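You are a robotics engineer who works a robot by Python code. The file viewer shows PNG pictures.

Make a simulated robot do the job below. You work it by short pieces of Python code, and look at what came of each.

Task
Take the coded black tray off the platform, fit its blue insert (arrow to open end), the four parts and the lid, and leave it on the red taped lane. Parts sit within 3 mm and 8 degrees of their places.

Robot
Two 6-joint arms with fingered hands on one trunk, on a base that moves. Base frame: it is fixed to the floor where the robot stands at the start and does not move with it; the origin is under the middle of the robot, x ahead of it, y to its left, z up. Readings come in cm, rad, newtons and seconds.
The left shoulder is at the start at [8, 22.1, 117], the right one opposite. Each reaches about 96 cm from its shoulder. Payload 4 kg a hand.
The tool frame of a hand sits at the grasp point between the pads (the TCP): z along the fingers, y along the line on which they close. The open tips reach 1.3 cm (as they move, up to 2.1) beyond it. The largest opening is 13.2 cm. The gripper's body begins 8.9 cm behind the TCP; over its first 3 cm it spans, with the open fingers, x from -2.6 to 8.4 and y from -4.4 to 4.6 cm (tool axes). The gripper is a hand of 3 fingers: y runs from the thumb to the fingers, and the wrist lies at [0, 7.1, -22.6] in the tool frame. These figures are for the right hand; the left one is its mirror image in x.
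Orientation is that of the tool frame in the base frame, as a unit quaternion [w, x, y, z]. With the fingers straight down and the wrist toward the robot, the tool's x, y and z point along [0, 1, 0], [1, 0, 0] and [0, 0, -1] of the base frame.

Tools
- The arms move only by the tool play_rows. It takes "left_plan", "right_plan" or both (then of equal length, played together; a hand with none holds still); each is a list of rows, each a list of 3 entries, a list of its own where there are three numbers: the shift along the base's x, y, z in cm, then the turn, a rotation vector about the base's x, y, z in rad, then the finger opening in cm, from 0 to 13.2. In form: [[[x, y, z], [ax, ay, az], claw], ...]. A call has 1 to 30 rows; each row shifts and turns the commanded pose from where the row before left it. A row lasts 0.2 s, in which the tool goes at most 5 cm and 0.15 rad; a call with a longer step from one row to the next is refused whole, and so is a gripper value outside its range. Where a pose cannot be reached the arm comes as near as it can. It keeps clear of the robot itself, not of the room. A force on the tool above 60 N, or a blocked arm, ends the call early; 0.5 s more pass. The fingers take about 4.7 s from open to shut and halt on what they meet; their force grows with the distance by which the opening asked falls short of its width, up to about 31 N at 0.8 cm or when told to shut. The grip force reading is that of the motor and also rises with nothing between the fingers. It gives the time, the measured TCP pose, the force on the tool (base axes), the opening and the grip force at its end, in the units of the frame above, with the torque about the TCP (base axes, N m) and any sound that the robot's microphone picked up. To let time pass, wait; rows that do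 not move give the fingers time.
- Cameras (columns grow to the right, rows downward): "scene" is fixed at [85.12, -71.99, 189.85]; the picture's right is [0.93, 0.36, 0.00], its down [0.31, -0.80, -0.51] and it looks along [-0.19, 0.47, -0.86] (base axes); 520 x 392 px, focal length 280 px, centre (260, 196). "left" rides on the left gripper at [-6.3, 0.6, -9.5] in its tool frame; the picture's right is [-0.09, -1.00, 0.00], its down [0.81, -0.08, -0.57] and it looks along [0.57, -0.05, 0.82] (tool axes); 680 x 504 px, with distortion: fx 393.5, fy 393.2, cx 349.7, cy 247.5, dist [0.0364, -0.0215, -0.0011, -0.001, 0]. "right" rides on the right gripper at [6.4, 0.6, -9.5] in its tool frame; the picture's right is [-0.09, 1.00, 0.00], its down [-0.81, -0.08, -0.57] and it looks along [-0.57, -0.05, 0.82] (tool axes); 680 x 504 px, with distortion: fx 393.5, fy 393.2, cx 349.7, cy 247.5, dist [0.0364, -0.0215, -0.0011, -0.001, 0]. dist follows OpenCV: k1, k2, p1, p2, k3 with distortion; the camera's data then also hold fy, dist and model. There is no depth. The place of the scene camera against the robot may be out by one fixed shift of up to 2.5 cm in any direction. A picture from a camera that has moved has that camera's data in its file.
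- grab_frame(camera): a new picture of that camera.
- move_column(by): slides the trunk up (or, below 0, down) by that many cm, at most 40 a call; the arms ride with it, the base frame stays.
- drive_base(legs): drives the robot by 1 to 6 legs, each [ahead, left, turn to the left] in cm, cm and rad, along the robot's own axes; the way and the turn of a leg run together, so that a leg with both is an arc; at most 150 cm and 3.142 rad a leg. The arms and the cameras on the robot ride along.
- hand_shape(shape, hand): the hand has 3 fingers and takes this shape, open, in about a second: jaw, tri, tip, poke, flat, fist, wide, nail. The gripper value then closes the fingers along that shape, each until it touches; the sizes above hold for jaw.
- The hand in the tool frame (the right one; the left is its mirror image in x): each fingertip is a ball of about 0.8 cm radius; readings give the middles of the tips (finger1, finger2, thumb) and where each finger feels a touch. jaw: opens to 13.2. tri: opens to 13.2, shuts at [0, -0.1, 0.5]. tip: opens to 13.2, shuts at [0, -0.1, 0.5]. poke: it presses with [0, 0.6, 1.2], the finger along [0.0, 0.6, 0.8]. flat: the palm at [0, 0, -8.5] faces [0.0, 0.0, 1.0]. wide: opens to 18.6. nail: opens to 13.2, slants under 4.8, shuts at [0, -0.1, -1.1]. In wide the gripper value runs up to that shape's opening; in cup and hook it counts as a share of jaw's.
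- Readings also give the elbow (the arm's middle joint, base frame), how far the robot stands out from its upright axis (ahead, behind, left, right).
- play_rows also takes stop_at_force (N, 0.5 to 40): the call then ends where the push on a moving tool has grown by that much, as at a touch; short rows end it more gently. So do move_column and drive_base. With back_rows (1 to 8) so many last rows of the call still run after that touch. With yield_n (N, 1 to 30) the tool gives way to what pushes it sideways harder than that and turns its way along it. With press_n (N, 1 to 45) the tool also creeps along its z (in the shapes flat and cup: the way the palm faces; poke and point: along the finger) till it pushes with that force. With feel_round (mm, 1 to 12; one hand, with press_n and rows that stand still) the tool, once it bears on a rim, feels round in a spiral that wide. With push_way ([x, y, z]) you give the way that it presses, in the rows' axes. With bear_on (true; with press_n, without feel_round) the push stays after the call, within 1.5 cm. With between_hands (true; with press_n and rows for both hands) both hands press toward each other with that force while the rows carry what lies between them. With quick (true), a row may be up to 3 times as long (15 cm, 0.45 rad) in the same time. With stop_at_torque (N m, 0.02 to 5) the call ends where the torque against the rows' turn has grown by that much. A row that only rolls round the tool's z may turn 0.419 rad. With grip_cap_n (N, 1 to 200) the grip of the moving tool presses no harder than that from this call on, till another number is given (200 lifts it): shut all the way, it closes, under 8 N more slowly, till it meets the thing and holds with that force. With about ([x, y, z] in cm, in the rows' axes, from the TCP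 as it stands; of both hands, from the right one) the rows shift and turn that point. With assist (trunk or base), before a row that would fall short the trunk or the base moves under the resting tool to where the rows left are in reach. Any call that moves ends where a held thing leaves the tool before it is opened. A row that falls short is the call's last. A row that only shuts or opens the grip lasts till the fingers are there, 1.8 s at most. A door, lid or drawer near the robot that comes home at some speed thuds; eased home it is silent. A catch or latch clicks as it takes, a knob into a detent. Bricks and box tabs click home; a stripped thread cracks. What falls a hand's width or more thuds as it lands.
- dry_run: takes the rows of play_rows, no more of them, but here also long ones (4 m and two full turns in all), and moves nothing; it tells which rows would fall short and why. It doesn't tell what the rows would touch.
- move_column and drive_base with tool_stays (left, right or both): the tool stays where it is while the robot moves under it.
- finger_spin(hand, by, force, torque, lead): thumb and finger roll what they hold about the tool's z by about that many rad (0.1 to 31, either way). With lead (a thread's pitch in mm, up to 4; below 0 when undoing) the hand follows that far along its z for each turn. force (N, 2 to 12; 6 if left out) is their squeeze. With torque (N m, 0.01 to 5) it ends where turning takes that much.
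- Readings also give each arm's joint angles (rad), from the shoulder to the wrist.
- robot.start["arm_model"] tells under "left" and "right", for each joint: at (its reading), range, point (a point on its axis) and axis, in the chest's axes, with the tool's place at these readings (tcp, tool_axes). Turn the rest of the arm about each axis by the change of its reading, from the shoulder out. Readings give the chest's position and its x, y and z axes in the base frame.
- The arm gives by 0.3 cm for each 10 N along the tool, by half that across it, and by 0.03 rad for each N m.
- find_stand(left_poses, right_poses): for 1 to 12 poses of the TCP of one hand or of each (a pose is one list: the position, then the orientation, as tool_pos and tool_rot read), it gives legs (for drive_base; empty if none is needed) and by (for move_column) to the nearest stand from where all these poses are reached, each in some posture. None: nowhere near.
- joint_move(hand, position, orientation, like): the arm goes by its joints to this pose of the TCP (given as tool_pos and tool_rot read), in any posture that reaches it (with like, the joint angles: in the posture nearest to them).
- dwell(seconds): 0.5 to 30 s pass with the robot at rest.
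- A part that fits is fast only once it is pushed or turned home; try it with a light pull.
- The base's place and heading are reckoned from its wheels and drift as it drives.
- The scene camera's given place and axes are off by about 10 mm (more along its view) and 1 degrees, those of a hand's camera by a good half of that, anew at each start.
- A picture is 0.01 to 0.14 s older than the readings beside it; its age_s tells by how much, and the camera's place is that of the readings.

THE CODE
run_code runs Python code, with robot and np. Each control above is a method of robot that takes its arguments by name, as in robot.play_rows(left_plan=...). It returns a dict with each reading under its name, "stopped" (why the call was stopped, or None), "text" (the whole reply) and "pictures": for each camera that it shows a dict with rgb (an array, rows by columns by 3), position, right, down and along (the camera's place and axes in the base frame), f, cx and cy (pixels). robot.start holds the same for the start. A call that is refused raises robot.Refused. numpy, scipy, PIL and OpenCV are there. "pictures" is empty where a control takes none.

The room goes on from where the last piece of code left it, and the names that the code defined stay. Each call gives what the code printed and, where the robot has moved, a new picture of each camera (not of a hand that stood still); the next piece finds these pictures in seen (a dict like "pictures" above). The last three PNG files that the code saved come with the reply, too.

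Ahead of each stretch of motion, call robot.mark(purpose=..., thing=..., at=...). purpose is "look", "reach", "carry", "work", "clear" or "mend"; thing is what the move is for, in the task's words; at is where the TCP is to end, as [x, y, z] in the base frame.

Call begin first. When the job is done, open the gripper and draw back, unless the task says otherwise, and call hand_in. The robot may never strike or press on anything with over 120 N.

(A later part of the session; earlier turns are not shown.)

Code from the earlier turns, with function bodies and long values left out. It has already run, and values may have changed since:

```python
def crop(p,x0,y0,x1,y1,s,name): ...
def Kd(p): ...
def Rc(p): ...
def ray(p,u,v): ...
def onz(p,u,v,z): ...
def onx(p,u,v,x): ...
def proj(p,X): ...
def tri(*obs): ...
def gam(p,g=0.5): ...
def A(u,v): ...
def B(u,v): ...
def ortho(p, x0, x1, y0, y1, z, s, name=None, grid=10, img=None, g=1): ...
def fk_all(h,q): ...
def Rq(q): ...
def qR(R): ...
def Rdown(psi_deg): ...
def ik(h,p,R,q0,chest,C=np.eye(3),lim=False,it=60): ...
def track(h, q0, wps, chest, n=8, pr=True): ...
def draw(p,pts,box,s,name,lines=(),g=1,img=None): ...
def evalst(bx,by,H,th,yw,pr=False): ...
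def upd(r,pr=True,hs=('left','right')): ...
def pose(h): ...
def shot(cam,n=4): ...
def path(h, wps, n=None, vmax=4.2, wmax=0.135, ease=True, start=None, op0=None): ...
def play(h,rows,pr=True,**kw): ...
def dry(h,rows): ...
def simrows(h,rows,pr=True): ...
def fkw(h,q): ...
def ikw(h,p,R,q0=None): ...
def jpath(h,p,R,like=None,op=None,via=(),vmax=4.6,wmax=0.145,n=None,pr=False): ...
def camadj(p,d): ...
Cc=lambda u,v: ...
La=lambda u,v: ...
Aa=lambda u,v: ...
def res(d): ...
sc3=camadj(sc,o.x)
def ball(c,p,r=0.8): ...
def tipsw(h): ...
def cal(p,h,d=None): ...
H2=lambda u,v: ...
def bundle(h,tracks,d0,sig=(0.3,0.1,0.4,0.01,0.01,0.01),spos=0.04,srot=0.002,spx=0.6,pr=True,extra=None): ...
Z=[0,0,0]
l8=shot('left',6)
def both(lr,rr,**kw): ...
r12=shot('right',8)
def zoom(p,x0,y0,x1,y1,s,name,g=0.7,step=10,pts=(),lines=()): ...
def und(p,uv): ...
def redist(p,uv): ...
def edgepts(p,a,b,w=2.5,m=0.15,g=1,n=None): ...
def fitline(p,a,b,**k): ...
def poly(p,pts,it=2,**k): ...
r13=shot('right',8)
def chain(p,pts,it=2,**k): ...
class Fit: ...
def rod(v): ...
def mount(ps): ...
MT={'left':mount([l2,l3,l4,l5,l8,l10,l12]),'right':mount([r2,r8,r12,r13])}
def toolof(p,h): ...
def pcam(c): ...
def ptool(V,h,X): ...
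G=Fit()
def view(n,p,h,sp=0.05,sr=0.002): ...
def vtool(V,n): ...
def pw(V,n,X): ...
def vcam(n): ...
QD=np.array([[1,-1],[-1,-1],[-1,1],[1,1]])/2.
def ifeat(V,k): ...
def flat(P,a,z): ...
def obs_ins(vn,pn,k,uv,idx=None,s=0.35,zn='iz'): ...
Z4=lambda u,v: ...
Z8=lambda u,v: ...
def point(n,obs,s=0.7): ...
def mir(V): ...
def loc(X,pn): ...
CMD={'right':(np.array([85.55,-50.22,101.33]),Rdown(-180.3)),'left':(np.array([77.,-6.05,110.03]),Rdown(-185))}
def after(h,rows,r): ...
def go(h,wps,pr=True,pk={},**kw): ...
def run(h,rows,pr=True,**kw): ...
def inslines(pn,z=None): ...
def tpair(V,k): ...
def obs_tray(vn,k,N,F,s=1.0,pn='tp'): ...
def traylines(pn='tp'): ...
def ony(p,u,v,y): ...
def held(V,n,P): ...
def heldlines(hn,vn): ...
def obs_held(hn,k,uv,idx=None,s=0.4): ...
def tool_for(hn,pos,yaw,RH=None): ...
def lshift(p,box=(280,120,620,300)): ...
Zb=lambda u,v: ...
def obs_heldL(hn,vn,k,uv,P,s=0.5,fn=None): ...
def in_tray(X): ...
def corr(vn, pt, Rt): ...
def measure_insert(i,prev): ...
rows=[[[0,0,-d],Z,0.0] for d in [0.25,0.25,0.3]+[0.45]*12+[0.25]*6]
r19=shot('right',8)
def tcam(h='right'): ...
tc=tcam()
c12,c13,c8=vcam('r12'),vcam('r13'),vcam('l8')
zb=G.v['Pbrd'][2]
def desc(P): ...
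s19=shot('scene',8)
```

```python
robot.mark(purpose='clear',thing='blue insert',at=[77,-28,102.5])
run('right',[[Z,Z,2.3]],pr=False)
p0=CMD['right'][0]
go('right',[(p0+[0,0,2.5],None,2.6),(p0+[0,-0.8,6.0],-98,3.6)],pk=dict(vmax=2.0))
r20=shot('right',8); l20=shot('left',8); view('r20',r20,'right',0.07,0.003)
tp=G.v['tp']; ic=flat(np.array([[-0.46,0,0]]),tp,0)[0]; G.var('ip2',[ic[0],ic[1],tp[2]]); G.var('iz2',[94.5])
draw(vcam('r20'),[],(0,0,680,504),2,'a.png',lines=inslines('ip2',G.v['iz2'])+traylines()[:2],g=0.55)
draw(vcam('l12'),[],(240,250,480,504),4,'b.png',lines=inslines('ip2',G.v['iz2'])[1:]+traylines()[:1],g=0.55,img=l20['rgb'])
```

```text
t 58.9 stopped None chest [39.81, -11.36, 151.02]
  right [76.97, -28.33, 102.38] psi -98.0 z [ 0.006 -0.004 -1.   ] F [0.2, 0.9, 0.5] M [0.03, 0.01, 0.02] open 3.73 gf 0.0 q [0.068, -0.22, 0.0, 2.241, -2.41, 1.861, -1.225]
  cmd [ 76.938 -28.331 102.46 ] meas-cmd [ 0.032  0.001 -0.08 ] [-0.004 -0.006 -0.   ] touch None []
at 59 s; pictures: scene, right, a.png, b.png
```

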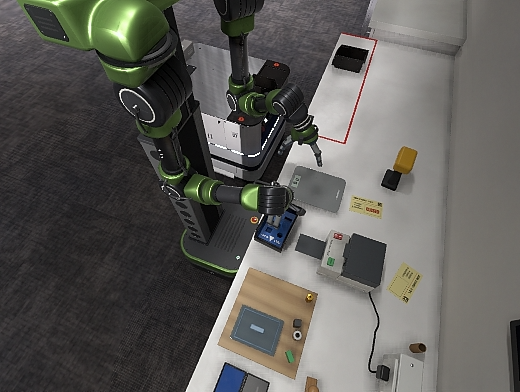

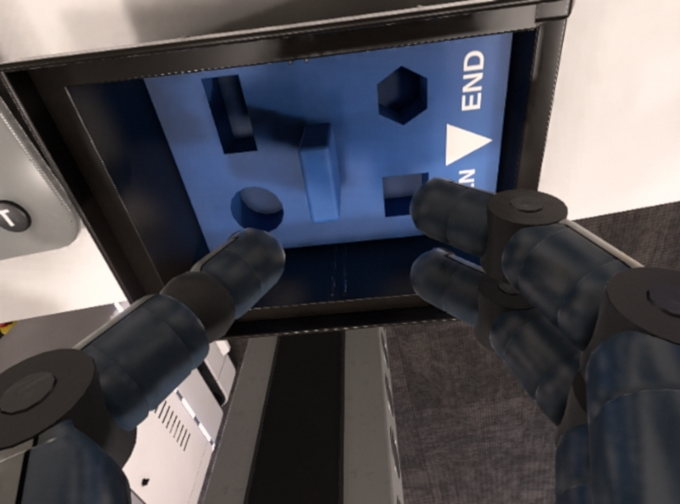

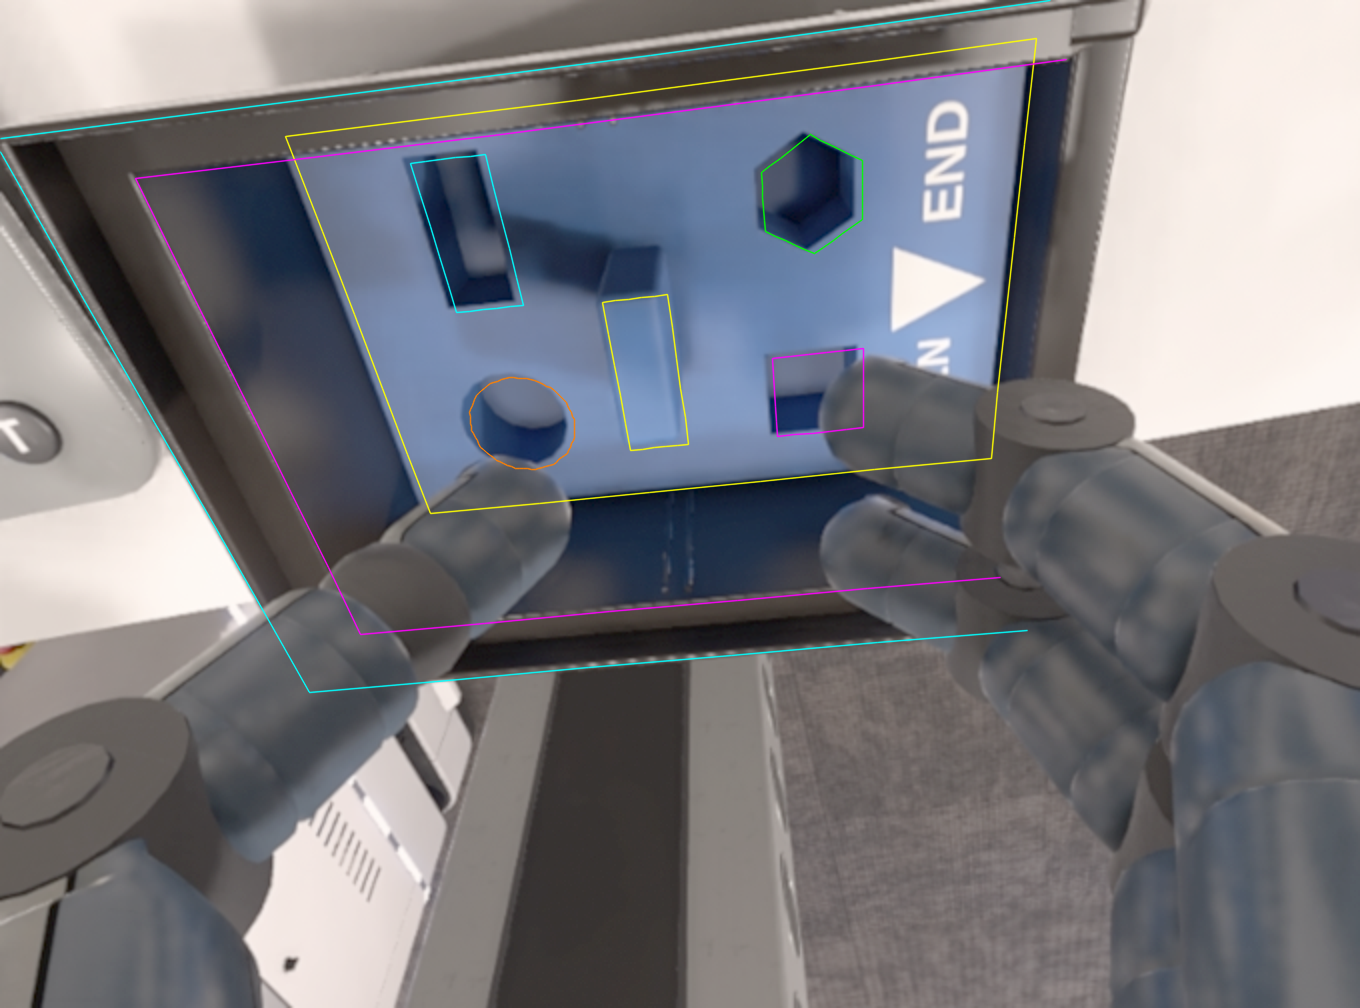

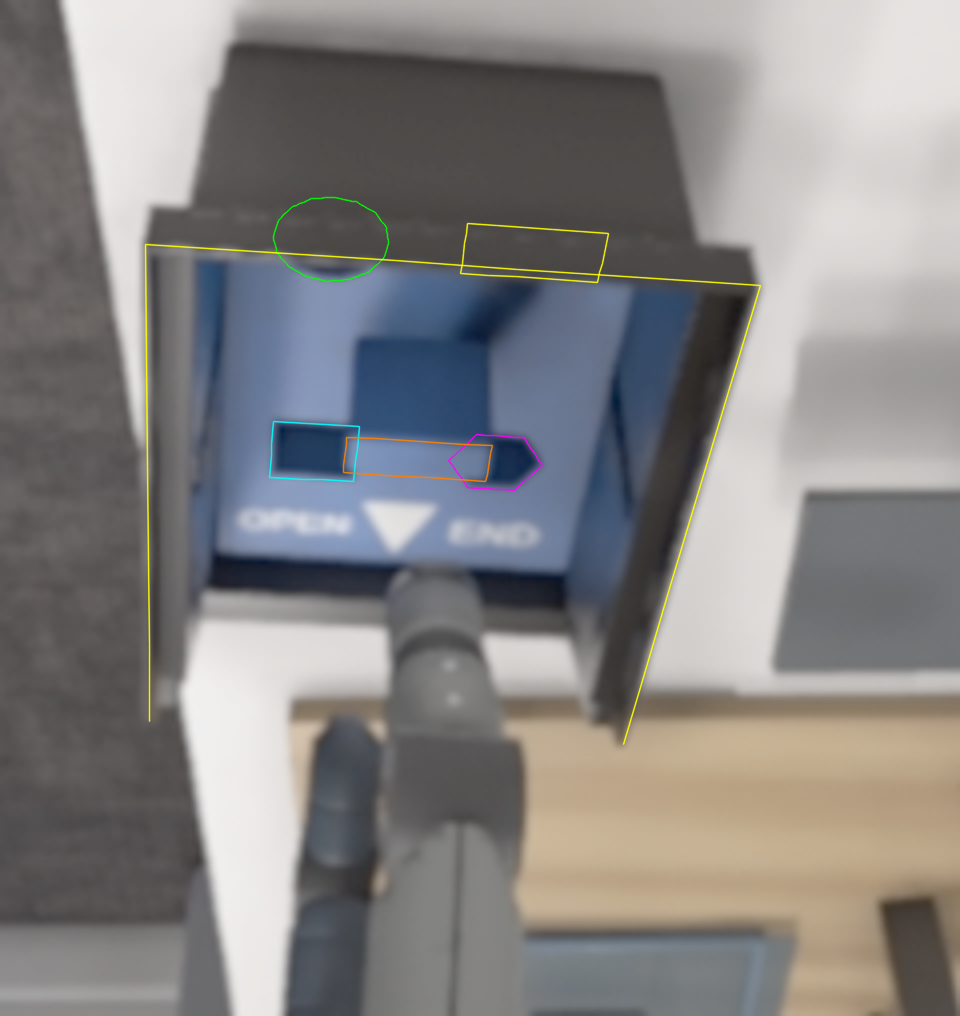

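```python
obs_ins('r20','ip2','rect',poly(r20,[H2(403,158),H2(477,150),H2(515,300),H2(448,307)]),zn='iz2')
obs_ins('r20','ip2','hex',poly(r20,[H2(803,131),H2(855,157),H2(854,216),H2(807,249),H2(758,228),H2(754,168)]),zn='iz2')
obs_ins('r20','ip2','arrow',poly(r20,[H2(894,247),H2(988,281),H2(891,332)]),zn='iz2')
obs_ins('r20','ip2','sq',chain(r20,[H2(850,347),H2(765,355),H2(770,433),H2(816,430)]),[0,3],zn='iz2')
sh=lshift(l20)
obs_ins('l12','ip2','arrow',poly(l20,[Zb(439,505),Zb(394,555),Zb(361,500)],w=1.5,m=0.25)-sh,zn='iz2',s=0.8)
obs_ins('l12','ip2','sq',chain(l20,[Zb(335,478),Zb(273,475),Zb(276,421),Zb(345,425)],w=1.5)-sh,[2,3],zn='iz2',s=0.6)
obs_tray('r20','ledb',None,H2(133,178))
G.solve(); G.show('cright','ip2','iz2','iz','tp','vr20','idim'); print(in_tray(np.r_[G.v['ip2'][:2],G.v['iz2']]))
robot.mark(purpose='reach',thing='dark square part',at=[93.25,-57.3,97.2])
go('right',[((84,-42,104),-133,None),((93.25,-57.3,101.3),-168.5,3.8)])
r21=shot('right',8); view('r21',r21,'right',0.07,0.003)
PEG={'sq':np.c_[QD*1.97,np.zeros(4)],'rect':np.c_[QD*[1.38,2.98],np.zeros(4)]}
t=np.radians(-90-60*np.arange(6)); PEG['hex']=np.c_[1.88/np.sqrt(3)*np.cos(t),1.88/np.sqrt(3)*np.sin(t),np.zeros(6)]
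t=np.radians(15*np.arange(24)); PEG['round']=np.c_[1.2*np.cos(t),1.2*np.sin(t),np.zeros(24)]
def peglines(k,a,zt,H=4.92):
    A=flat(PEG[k],a,zt); B=A-[0,0,H]; return [np.r_[A,A[:1]],np.r_[B,B[:1]]]
draw(vcam('r21'),[],(0,0,680,504),2,'a.png',lines=peglines('sq',[93.25,-57.29,np.radians(11.5)],97.65)+peglines('hex',[94.69,-48.7,np.radians(-5)],97.65),g=0.6)
```

```text
rms 0.62 ; worst: [('PplrimN l3', 2.9), ('PpllipN l2', 3.9), ('l11 tray lipo', 2.6), ('prior vr13', 2.6)]
cright [-0.0976, 0.0422, 0.4828, -0.0019, 0.0155, -0.0079] sd [0.068, 0.05, 0.181, 0.002, 0.002, 0.003]
ip2 [76.8149, -27.8178, 1.4567] sd [0.063, 0.056, 0.004]
iz2 [94.4596] sd [0.185]
iz [95.192] sd [0.178]
tp [76.7761, -27.5, 1.4617] sd [0.062, 0.001, 0.003]
vr20 [0.0131, -0.0044, 0.023, -0.001, 0.0004, -0.0001] sd [0.042, 0.045, 0.042, 0.003, 0.003, 0.003]
idim [14.3464, 9.0546] sd [0.043, 0.028]
[-0.312 -0.073 94.46 ]
t 62.5 stopped None chest [39.95, -11.45, 150.85]
  right [93.21, -57.24, 101.17] psi -168.9 z [-0.001 -0.002 -1.   ] F [0.2, 0.0, -0.4] M [-0.02, -0.03, 0.0] open 3.89 gf 0.1 q [0.581, 0.236, 0.0, 1.695, -2.669, 1.408, -0.728]
  cmd [ 93.25 -57.3  101.3 ] meas-cmd [-0.04  0.06 -0.13] [-0.002  0.001 -0.007] touch None []
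at 63 s; pictures: scene, right, a.png
```

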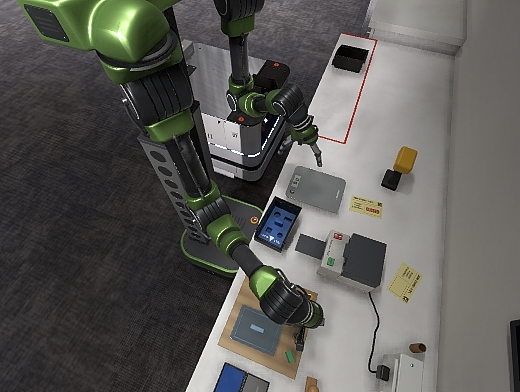

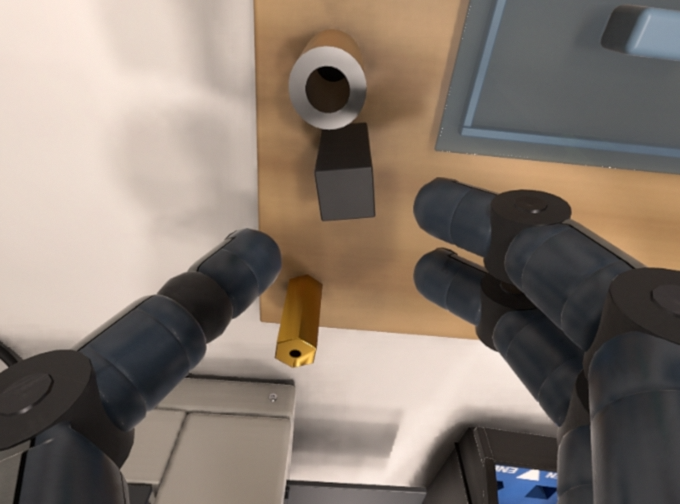

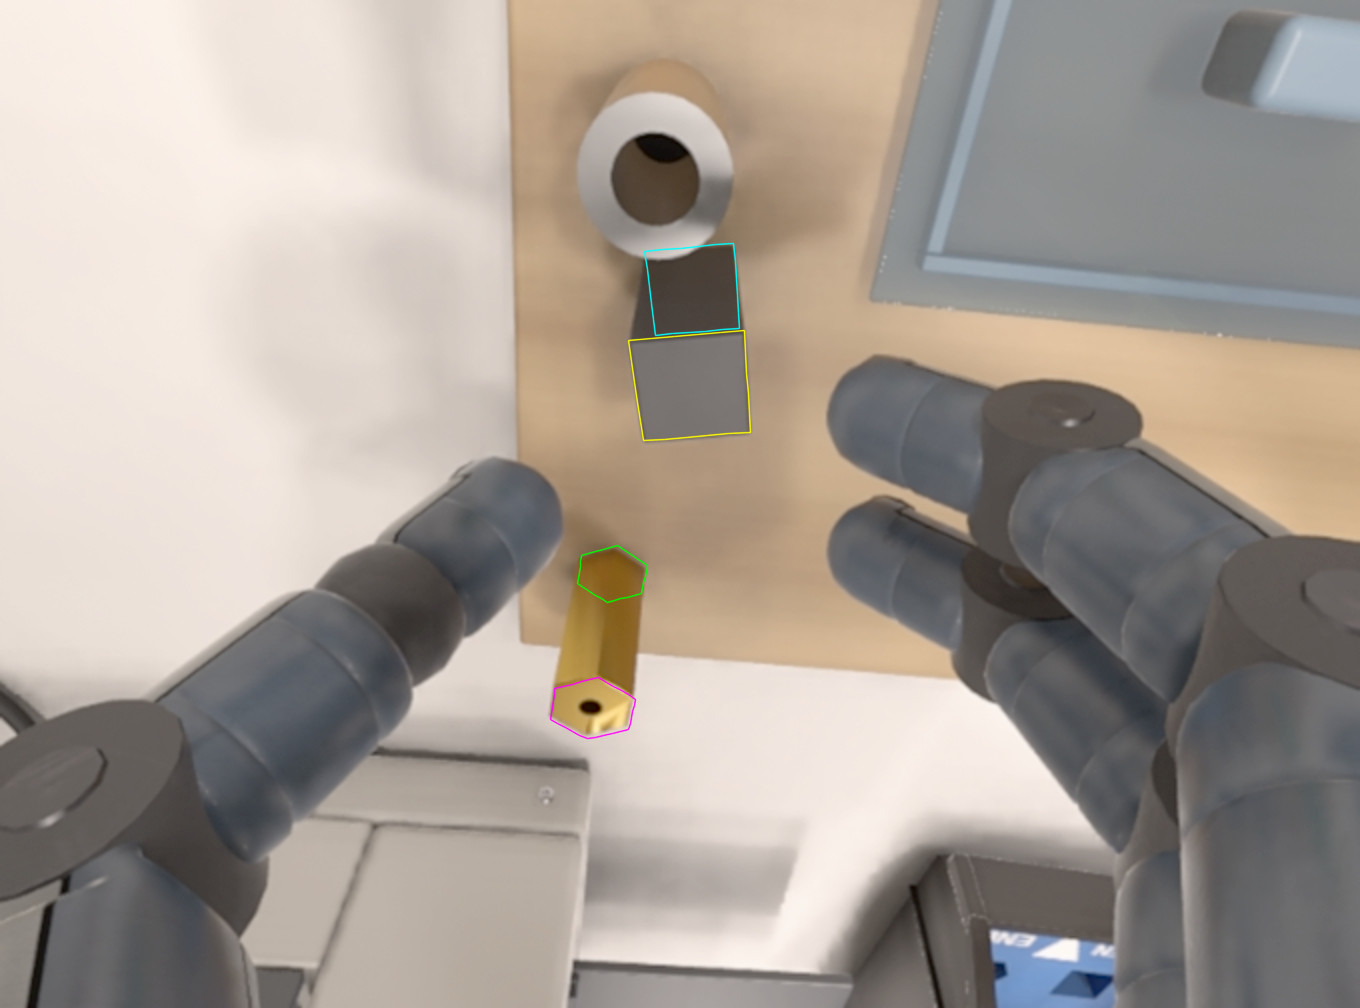

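```python
G.var('pz',[97.65]); G.var('pH',[4.92]); G.var('dsq',[1.97]); G.var('dhex',[1.88]); G.var('dround',[2.4]); G.var('drect',[1.38,2.98])
def pegpts(V,k):
    P={'sq':lambda:np.c_[QD*V['dsq'],np.zeros(4)],'rect':lambda:np.c_[QD*V['drect'],np.zeros(4)],'hex':lambda:PEG['hex']/1.88*V['dhex'],'round':lambda:PEG['round']/2.4*V['dround']}[k]()
    return np.r_[P,P-np.r_[0,0,V['pH']]]
G.var('bsq',[93.25,-57.29,np.radians(11.5)]); G.var('bhex',[94.69,-48.7,np.radians(-5)])
def edges(name,img,fn,pairs,w=2.5,s=0.5,g=0.6,sh=np.zeros(2),m=0.18,pr=True):
    # fn(V)-> pixel positions of model points; add point-to-line terms for the found edges
    uv=fn(G.v)+sh; E=[]
    for pq in pairs:
        i,j=pq[:2]; f0,f1=pq[2:] if len(pq)>2 else (0,1)
        e=edgepts(img,uv[i]+f0*(uv[j]-uv[i]),uv[i]+f1*(uv[j]-uv[i]),w=w,g=g,m=m,n=12)
        if len(e)<6:
            if pr: print('  no edge',pq)
            continue
        t=(uv[j]-uv[i]); t/=np.linalg.norm(t); nn=np.array([-t[1],t[0]]); al=(e-uv[i])@t; d=(e-uv[i])@nn; h=len(e)//2
        for sl in (slice(0,h),slice(h,None)): E.append((i,j,uv[i]+t*al[sl].mean()+nn*np.median(d[sl])-sh))
    I=[e[0] for e in E];J=[e[1] for e in E];Q=np.array([e[2] for e in E])
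    def f(V):
        u=fn(V); t=u[J]-u[I]; t/=np.linalg.norm(t,axis=1)[:,None]; d=Q-u[I]; return (d[:,1]*t[:,0]-d[:,0]*t[:,1])/s
    G.add(name,f); return f
ring=lambda n:[(i,(i+1)%n) for i in range(n)]
def boardfn(vn,k): return lambda V:pw(V,vn,flat(pegpts(V,k),V['b'+k],V['pz']))
for vn,im,k,prs in [('r21',r21,'sq',ring(4)+[(4,5,0.7,1),(0,4,0,0.8),(1,5)]),('r12',r12,'sq',ring(4)+[(5,6),(2,6)]),('r13',r13,'hex',ring(6)[2:]+[(6,7),(0,6)]),('r21',r21,'hex',ring(6)[2:4]),('r12',r12,'hex',ring(6)[2:]+[(6,7)])]:
    print(edges(f'{vn} b{k}',im,boardfn(vn,k),prs)(G.v).round(1))
G.add('hexc',lambda V:(V['Phextop']-np.r_[V['bhex'][:2],V['pz']])/0.02); G.add('pegfoot',lambda V:(V['pz']-V['pH']-V['Pbrd'][2])/0.03)
point('hextop',[('r12',(195.3,211.2)),('r13',(108.3,245.5)),('l12',(500.5,483.3)),('r16',H2(146,590)),('r21',H2(590,707))])
G.solve(); G.show('pz','pH','dsq','dhex','bsq','bhex','vr21','cright')
b=G.v['bsq']; pc,Rcmd=corr('r21',np.r_[b[:2],G.v['pz']-0.45],Rdown(np.degrees(b[2])-180)); print(pc)
go('right',[(pc,Rcmd,3.1)],pk=dict(vmax=1.3))
r22=shot('right',8); view('r22',r22,'right',0.07,0.003)
edges('r22 bsq',r22,boardfn('r22','sq'),ring(4),w=5); G.solve(['vr22']); p,R=vtool(G.v,'r22'); print('peg top in tool',R.T@(np.r_[b[:2],G.v['pz']]-p))
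draw(vcam('r22'),[],(180,100,520,380),4,'a.png',lines=peglines('sq',b,G.v['pz']),g=0.6)
```

```text
[ 3.   3.1 -1.4 -1.1 -2.4 -2.5 -1.  -1.   1.4  1.5  1.3  1.4 -0.4 -0.4]
[-0.8 -0.6 -0.3 -0.2 -1.5 -1.3  0.2  0.5  0.5  0.3  0.1 -0. ]
  no edge (6, 7)
[1.4 1.4 2.  1.9 2.5 2.5 1.4 1.2 0.9 0.7]
[3.6 3.3 2.1 1.9]
[ 1.5  2.2  2.4  2.4  2.   2.2 -0.5 -0.1  2.3  2.3]
rms 0.62 ; worst: [('PplrimN l3', 2.9), ('PpllipN l2', 3.9), ('l11 tray lipo', 2.6), ('prior vr13', 2.5)]
pz [97.5935] sd [0.18]
pH [4.8373] sd [0.043]
dsq [1.9883] sd [0.012]
dhex [1.818] sd [0.018]
bsq [93.2504, -57.2449, 0.2121] sd [0.059, 0.075, 0.013]
bhex [94.6988, -48.6783, -0.0753] sd [0.064, 0.075, 0.02]
vr21 [0.0147, -0.045, -0.0144, 0.0037, -0.0001, 0.0037] sd [0.043, 0.042, 0.045, 0.003, 0.003, 0.003]
cright [-0.0876, 0.0276, 0.4946, -0.0025, 0.014, -0.0087] sd [0.065, 0.049, 0.181, 0.002, 0.002, 0.003]
[ 93.322 -57.244  97.197]
t 63.9 stopped None chest [39.94, -11.45, 150.85]
  right [93.21, -57.23, 97.12] psi -168.2 z [ 0.001 -0.008 -1.   ] F [0.7, -0.9, 0.8] M [0.01, 0.02, -0.01] open 3.02 gf 0.1 q [0.579, 0.215, 0.0, 1.602, -2.658, 1.306, -0.792]
  cmd [ 93.322 -57.244  97.197] meas-cmd [-0.112  0.014 -0.077] [-0.005 -0.    -0.007] touch None []
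rms 0.59 ; worst: []
peg top in tool [ 0.016  0.006 -0.49 ]
at 64 s; pictures: scene, right, a.png
```

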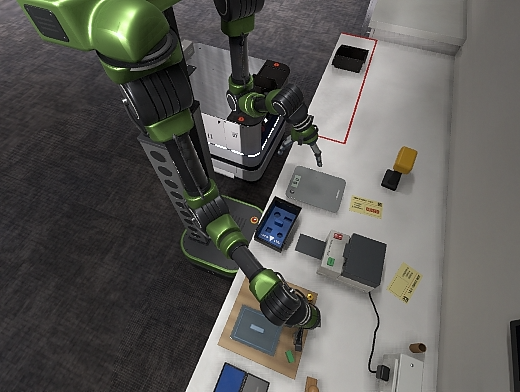

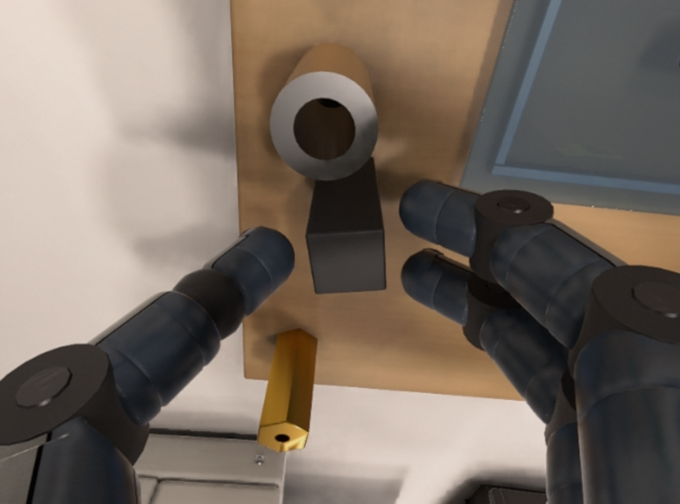

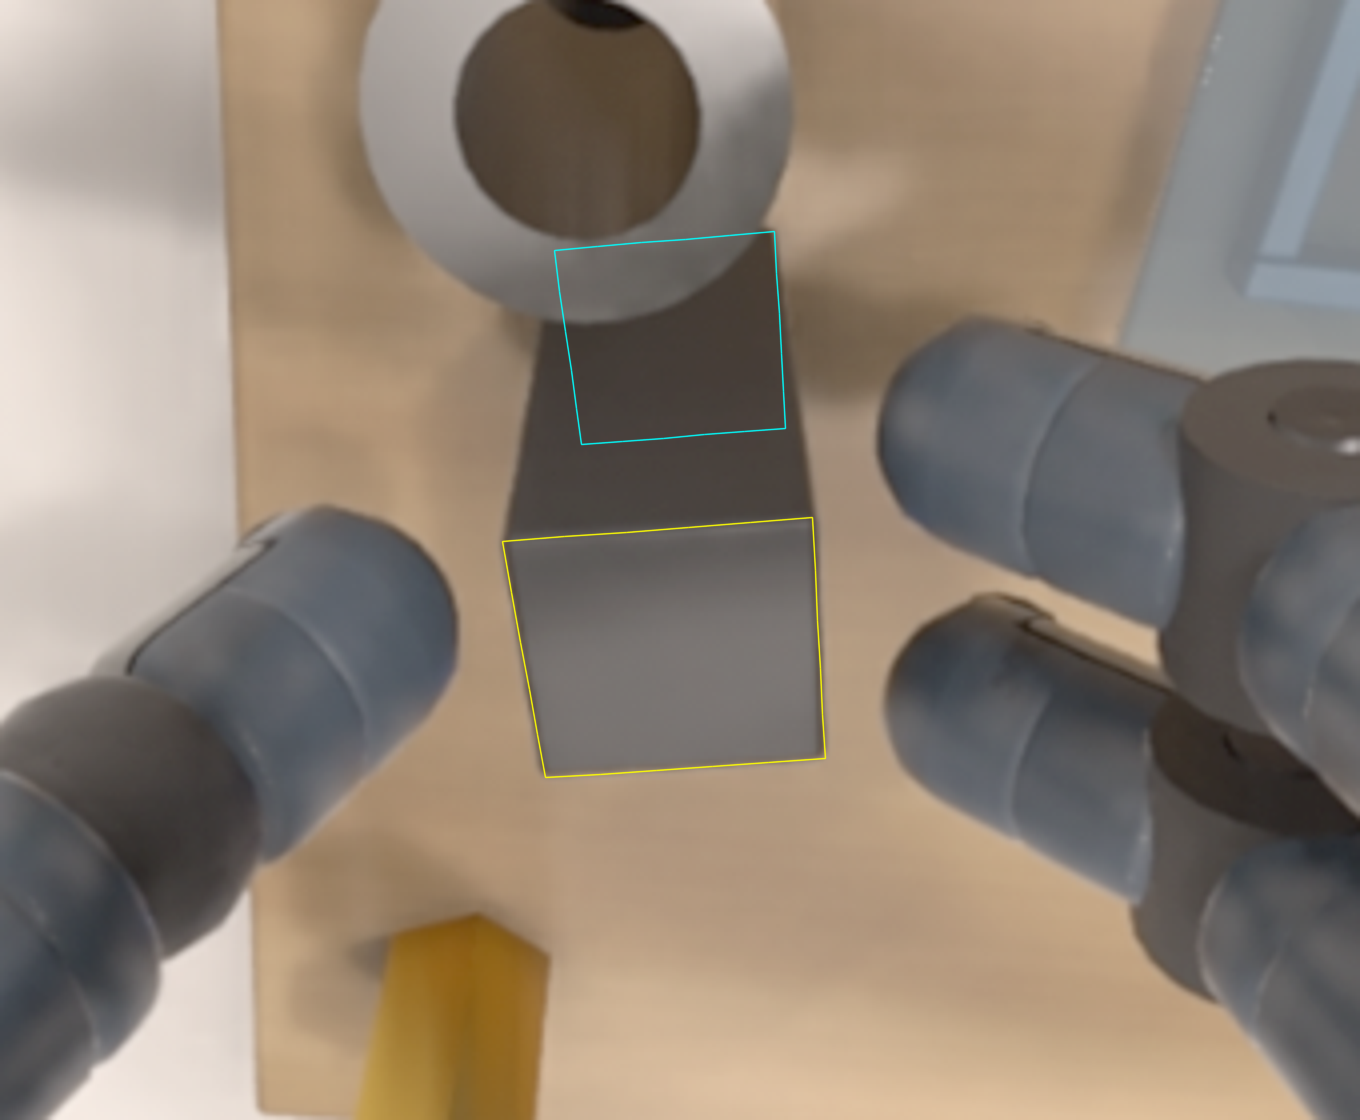

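```python
r=run('right',[[Z,Z,0.0],[Z,Z,0.0]],grip_cap_n=10); print(r['right_fingertips'])
r23=shot('right',8)
draw(vcam('r22'),[],(180,100,520,380),4,'a.png',lines=peglines('sq',b,G.v['pz']),g=0.6,img=r23['rgb'])
```

```text
t 65.3 stopped None chest [39.96, -11.46, 150.85]
  right [93.21, -57.26, 97.1] psi -168.2 z [ 0.001 -0.008 -1.   ] F [-0.7, 0.6, -0.2] M [-0.01, 0.03, -0.01] open 1.64 gf 10.0 q [0.579, 0.215, 0.0, 1.602, -2.658, 1.306, -0.792]
  cmd [ 93.322 -57.244  97.197] meas-cmd [-0.112 -0.016 -0.097] [-0.005 -0.    -0.007] touch [[1.1, 1.0, 0.51], [-0.77, 1.13, 0.52], [-0.04, -0.87, 0.4]] []
[[1.2, 1.62, 0.41], [-1.15, 1.63, 0.52], [0.03, -1.63, 0.34]]
at 65 s; pictures: scene, right, a.png
```

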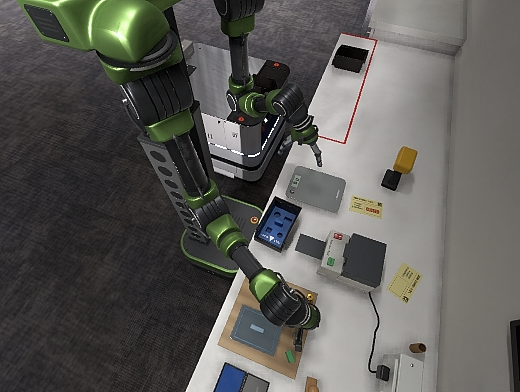

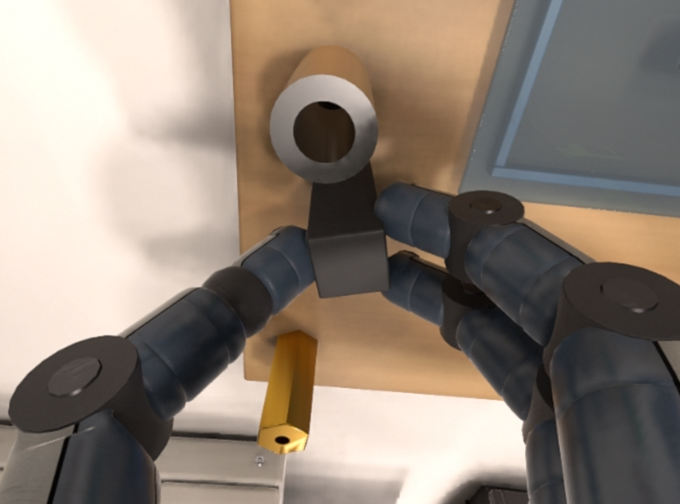

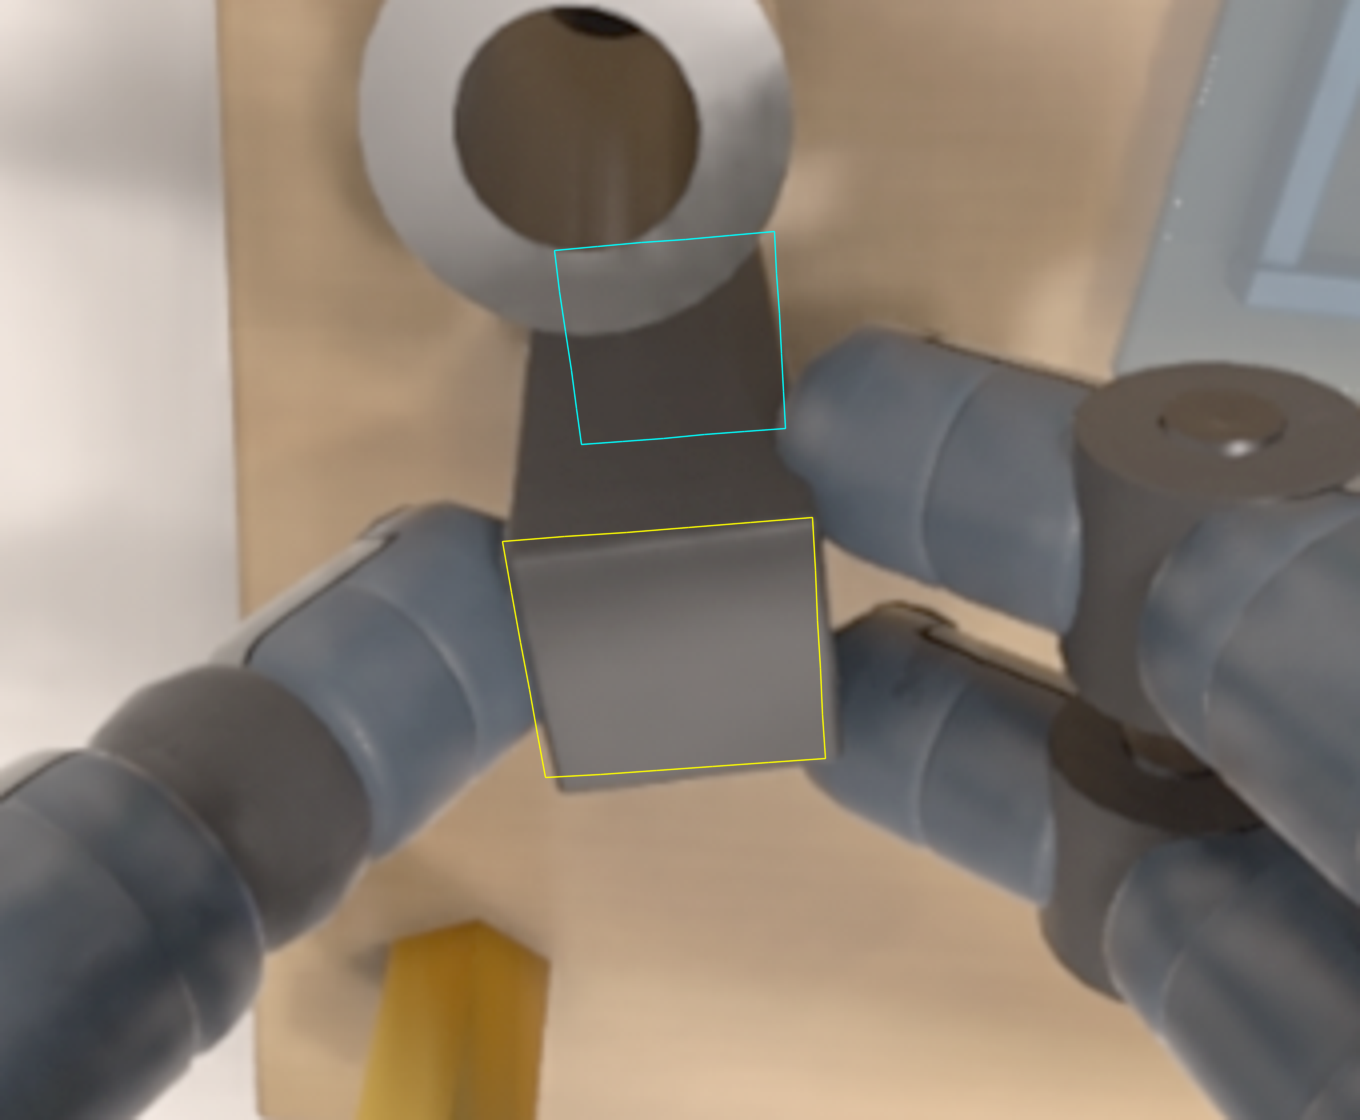

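```python
def pocket(k,pn='ip2'): return flat(np.array([[*G.v['i'+k][:2],0]]),G.v[pn],G.v['iz2'])[0]
pk=pocket('sq'); psi=np.degrees(G.v['ip2'][2])-180; print(pk,psi)
robot.mark(purpose='carry',thing='dark square part',at=[float(pk[0]),float(pk[1]),97.1])
p0=CMD['right'][0]
r=go('right',[(p0+[0,0,3],None,0),(p0+[-0.3,0.5,6.2],None,0),((83,-43,105.2),-130,0),((pk[0]+0.3,pk[1]-1.5,105),psi-3,0),((pk[0],pk[1]-0.2,103.0),psi,0)],pk=dict(vmax=3.0,wmax=0.13)); print(r['right_fingertips'])
r24=shot('right',8); l24=shot('left',8); view('r24',r24,'right',0.07,0.003)
G.var('hsq',[0,0.04,-0.5,0.04,0,0])
def heldpeg(k,hn): return lambda V:ptool(V,'right',held(V,hn,pegpts(V,k)))
def heldw(V,k,hn,vn): p,R=vtool(V,vn); return held(V,hn,pegpts(V,k))@R.T+p
def showpeg(k,hn,vn,lp,pn='ip2',box=(180,60,520,340),lbox=(270,290,430,450)):
    W=heldw(G.v,k,hn,vn); n=len(W)//2; L=[np.r_[W[:n],W[:1]],np.r_[W[n:],W[n:n+1]]]
    draw(vcam(vn),[],box,4,'a.png',lines=L+inslines(pn,G.v['iz2'])[1:5],g=0.55)
    draw(vcam('l12'),[],lbox,6,'b.png',lines=L,g=0.5,img=lp['rgb'])
showpeg('sq','hsq','r24',l24)
```

```text
[ 74.252 -30.534  94.487] -96.48769482226699
t 69.2 stopped None chest [39.75, -11.4, 150.98]
  right [74.16, -30.73, 103.03] psi -96.8 z [ 0.006 -0.004 -1.   ] F [-0.9, 0.4, -1.1] M [0.01, 0.01, 0.01] open 1.63 gf 10.5 q [0.166, -0.278, 0.0, 2.307, -2.384, 1.943, -1.3]
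  cmd [ 74.252 -30.734 103.   ] meas-cmd [-0.092  0.004  0.03 ] [-0.004 -0.006 -0.005] touch [[1.14, 1.05, 0.54], [-0.76, 1.13, 0.51], [0.05, -0.89, 0.37]] []
[[1.2, 1.62, 0.41], [-1.15, 1.63, 0.52], [0.03, -1.63, 0.34]]
at 69 s; pictures: scene, right, a.png, b.png
```

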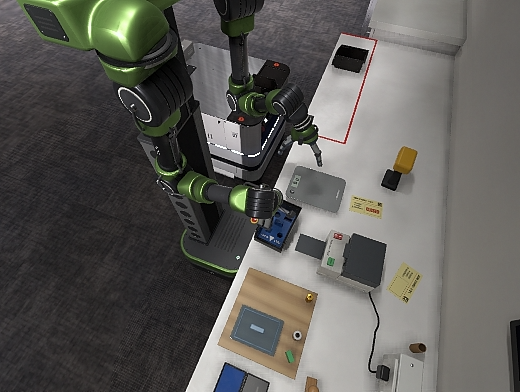

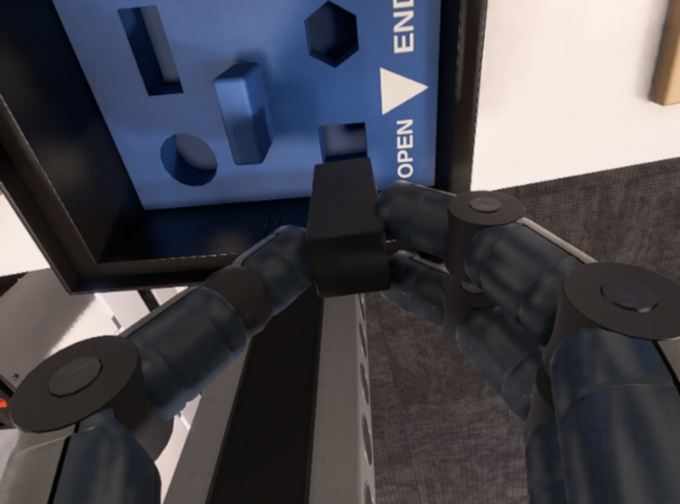

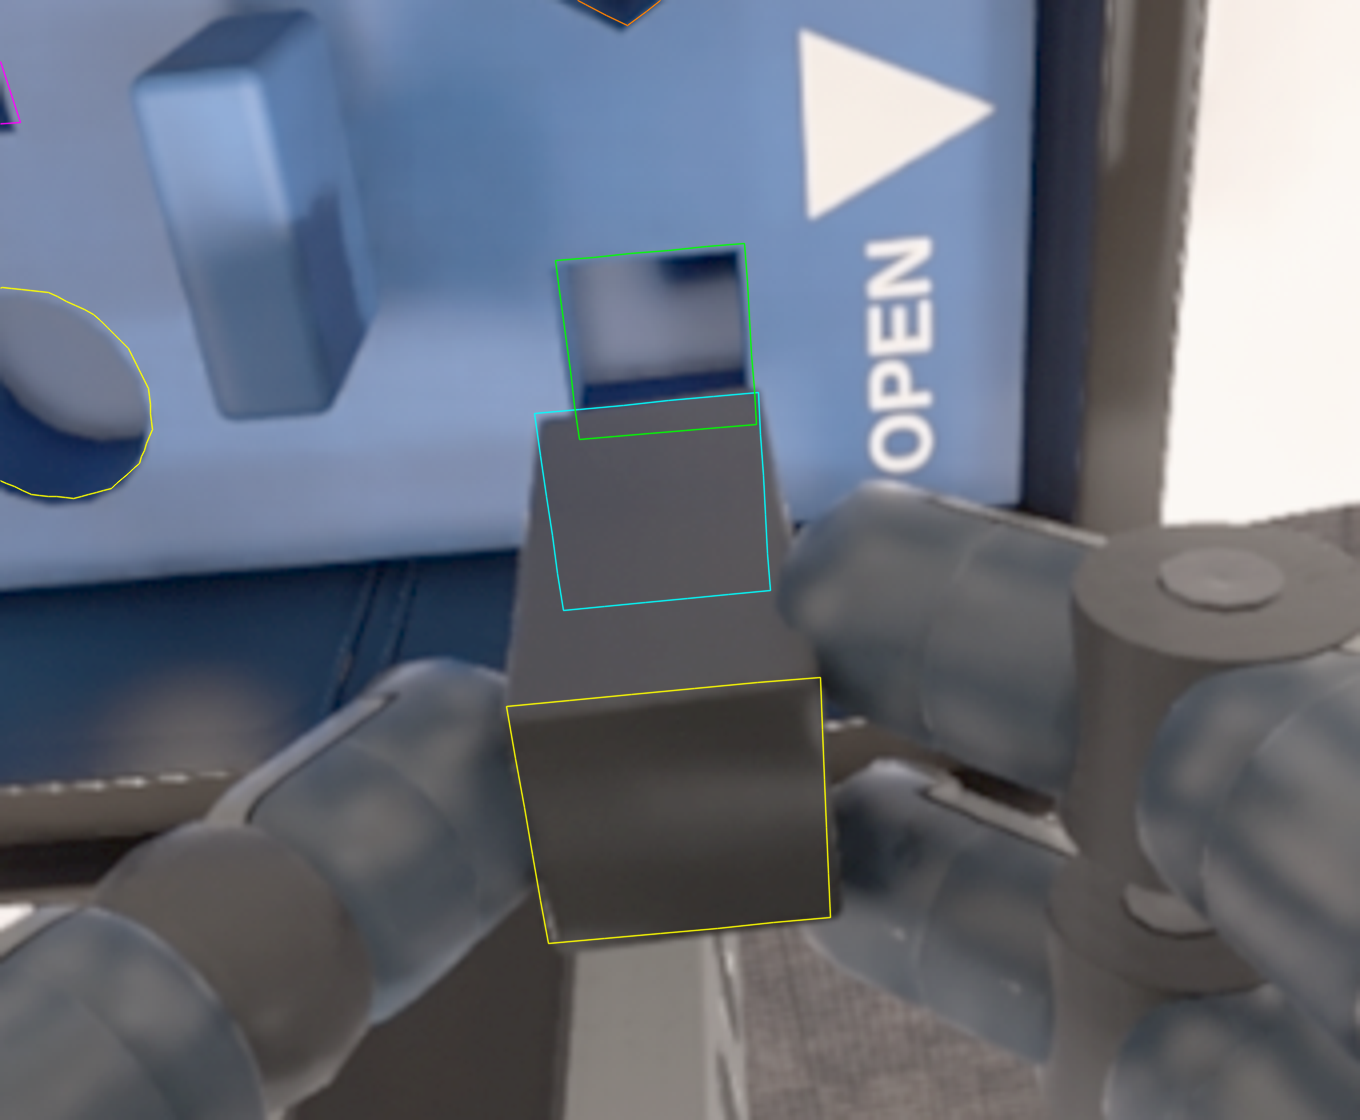

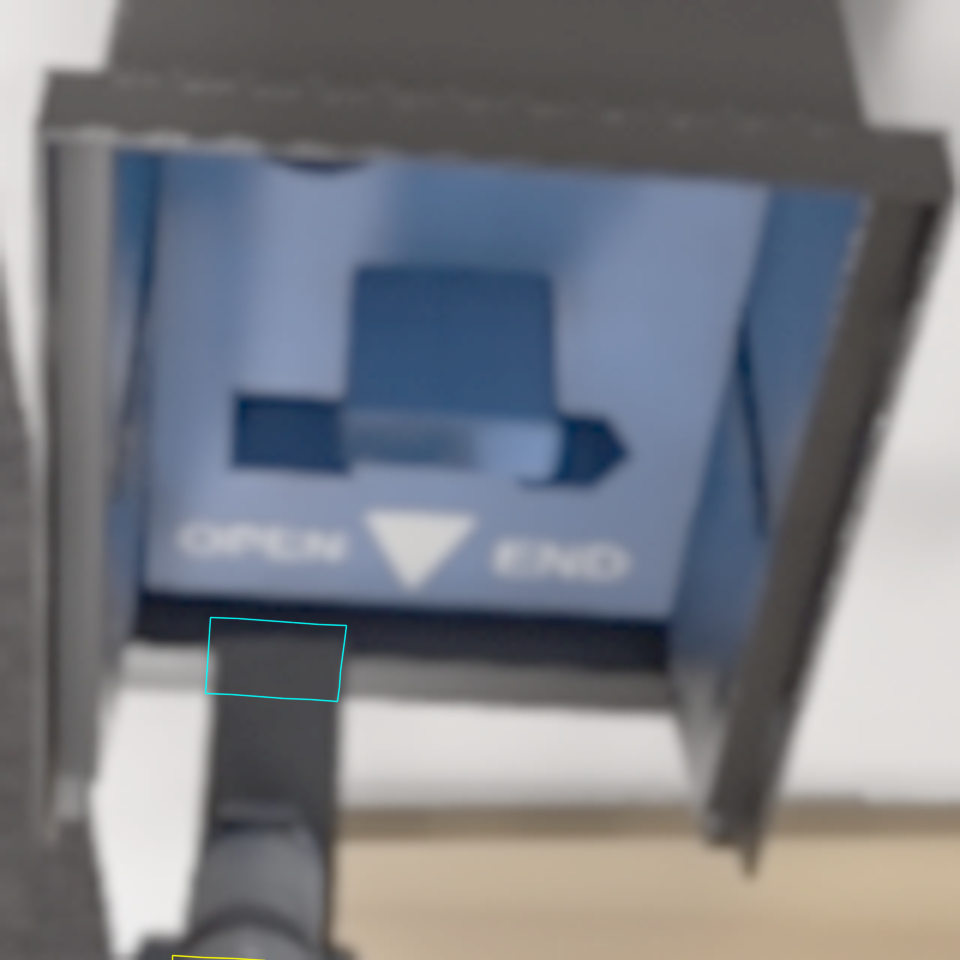

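```python
def insfn(vn,k,pn='ip2'): return lambda V:pw(V,vn,flat(ifeat(V,k),V[pn],V['iz2']))
def fit_view(vn,im,feats,pn='ip2',free=None):
    for w in (5,2.5):
        fs=[edges(f'{vn} i{k}',im,insfn(vn,k,pn),prs,w=w,s=0.35,g=1,pr=w<3) for k,prs in feats.items()]
        G.solve(free or ['v'+vn],w<3)
    return fs
def in_ins(X,pn='ip2'): return (X-np.r_[G.v[pn][:2],G.v['iz2']])@rod([0,0,G.v[pn][2]])
def report(k,hn,vn,pn='ip2'):
    W=in_ins(heldw(G.v,k,hn,vn),pn)-np.r_[G.v['i'+k][:2],0]; n=len(W)//2; top,bot=W[:n].mean(0),W[n:].mean(0); P=pegpts(G.v,k)
    d=W[0]-top; yaw=np.degrees(np.arctan2(d[1],d[0])-np.arctan2(P[0,1],P[0,0]))
    print('bottom vs pocket',bot,'tilt deg',np.degrees((top-bot)[:2]/G.v['pH']).round(2),'yaw',round(yaw,2)); return bot
fit_view('r24',r24,{'rect':ring(4),'hex':ring(6),'arrow':ring(3),'sq':[(1,2,0,0.75),(0,1,0.5,1)],'out':[(2,3,0.55,1),(3,0,0,0.7),(1,2,0.3,1)]})
G.var('hsq',[0,0.04,-0.5,0.04,0,0],[.1,.15,.04,.06,.06,.06]); sh=lshift(l24)
for w in (4,2.2):
    f1=edges('r24 hsq',r24,heldpeg('sq','hsq'),[(4,5),(0,4,0.1,1),(1,5,0.55,1),(0,1),(2,3)],w=w)
    f3=edges('r23 hsq',r23,heldpeg('sq','hsq'),ring(4),w=w,s=0.8)
    f2=edges('l24 hsq',l24,lambda V:pw(V,'l12',heldw(V,'sq','hsq','r24')),[(0,4,0.3,0.8),(3,7,0.3,0.8)],w=2.2,sh=sh,s=0.4,g=1.5)
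    G.solve(['hsq','vr24'])
print(f1(G.v).round(1),f2(G.v).round(1),f3(G.v).round(1)); G.solve(); G.show('hsq','vr24','ip2','iz2','dsq','isq'); report('sq','hsq','r24')
showpeg('sq','hsq','r24',l24)
```

```text
rms 0.71 ; worst: []
rms 0.85 ; worst: [('r24 hsq', 2.6)]
rms 0.84 ; worst: [('r24 hsq', 2.5)]
[ 0.6 -0.  -1.9  2.5 -0.9  0.2  1.3  0.4  0.6 -0.2] [ 0.5 -0.   2.   0.9] [-0.6 -1.3  0.3  0.4 -0.3 -0.9  0.6  1.1]
rms 0.63 ; worst: [('r13 ip1 sq0', 2.3), ('PplrimN l3', 2.9), ('PpllipN l2', 3.9), ('l11 tray lipo', 2.6), ('prior vr13', 2.5)]
hsq [0.0045, 0.0865, -0.5057, 0.0419, 0.0139, -0.0327] sd [0.05, 0.037, 0.039, 0.007, 0.005, 0.017]
vr24 [0.0567, -0.0382, 0.0138, -0.0026, -0.0001, -0.0019] sd [0.04, 0.041, 0.04, 0.002, 0.002, 0.002]
ip2 [76.8101, -27.8158, 1.4588] sd [0.056, 0.051, 0.003]
iz2 [94.3948] sd [0.072]
dsq [1.9824] sd [0.01]
isq [-2.9933, 2.2296, 2.0967, 2.0896] sd [0.011, 0.011, 0.012, 0.013]
bottom vs pocket [-0.079 -0.076  4.261] tilt deg [-2.06  1.1 ] yaw 1.52
at 69 s; pictures: a.png, b.png
```

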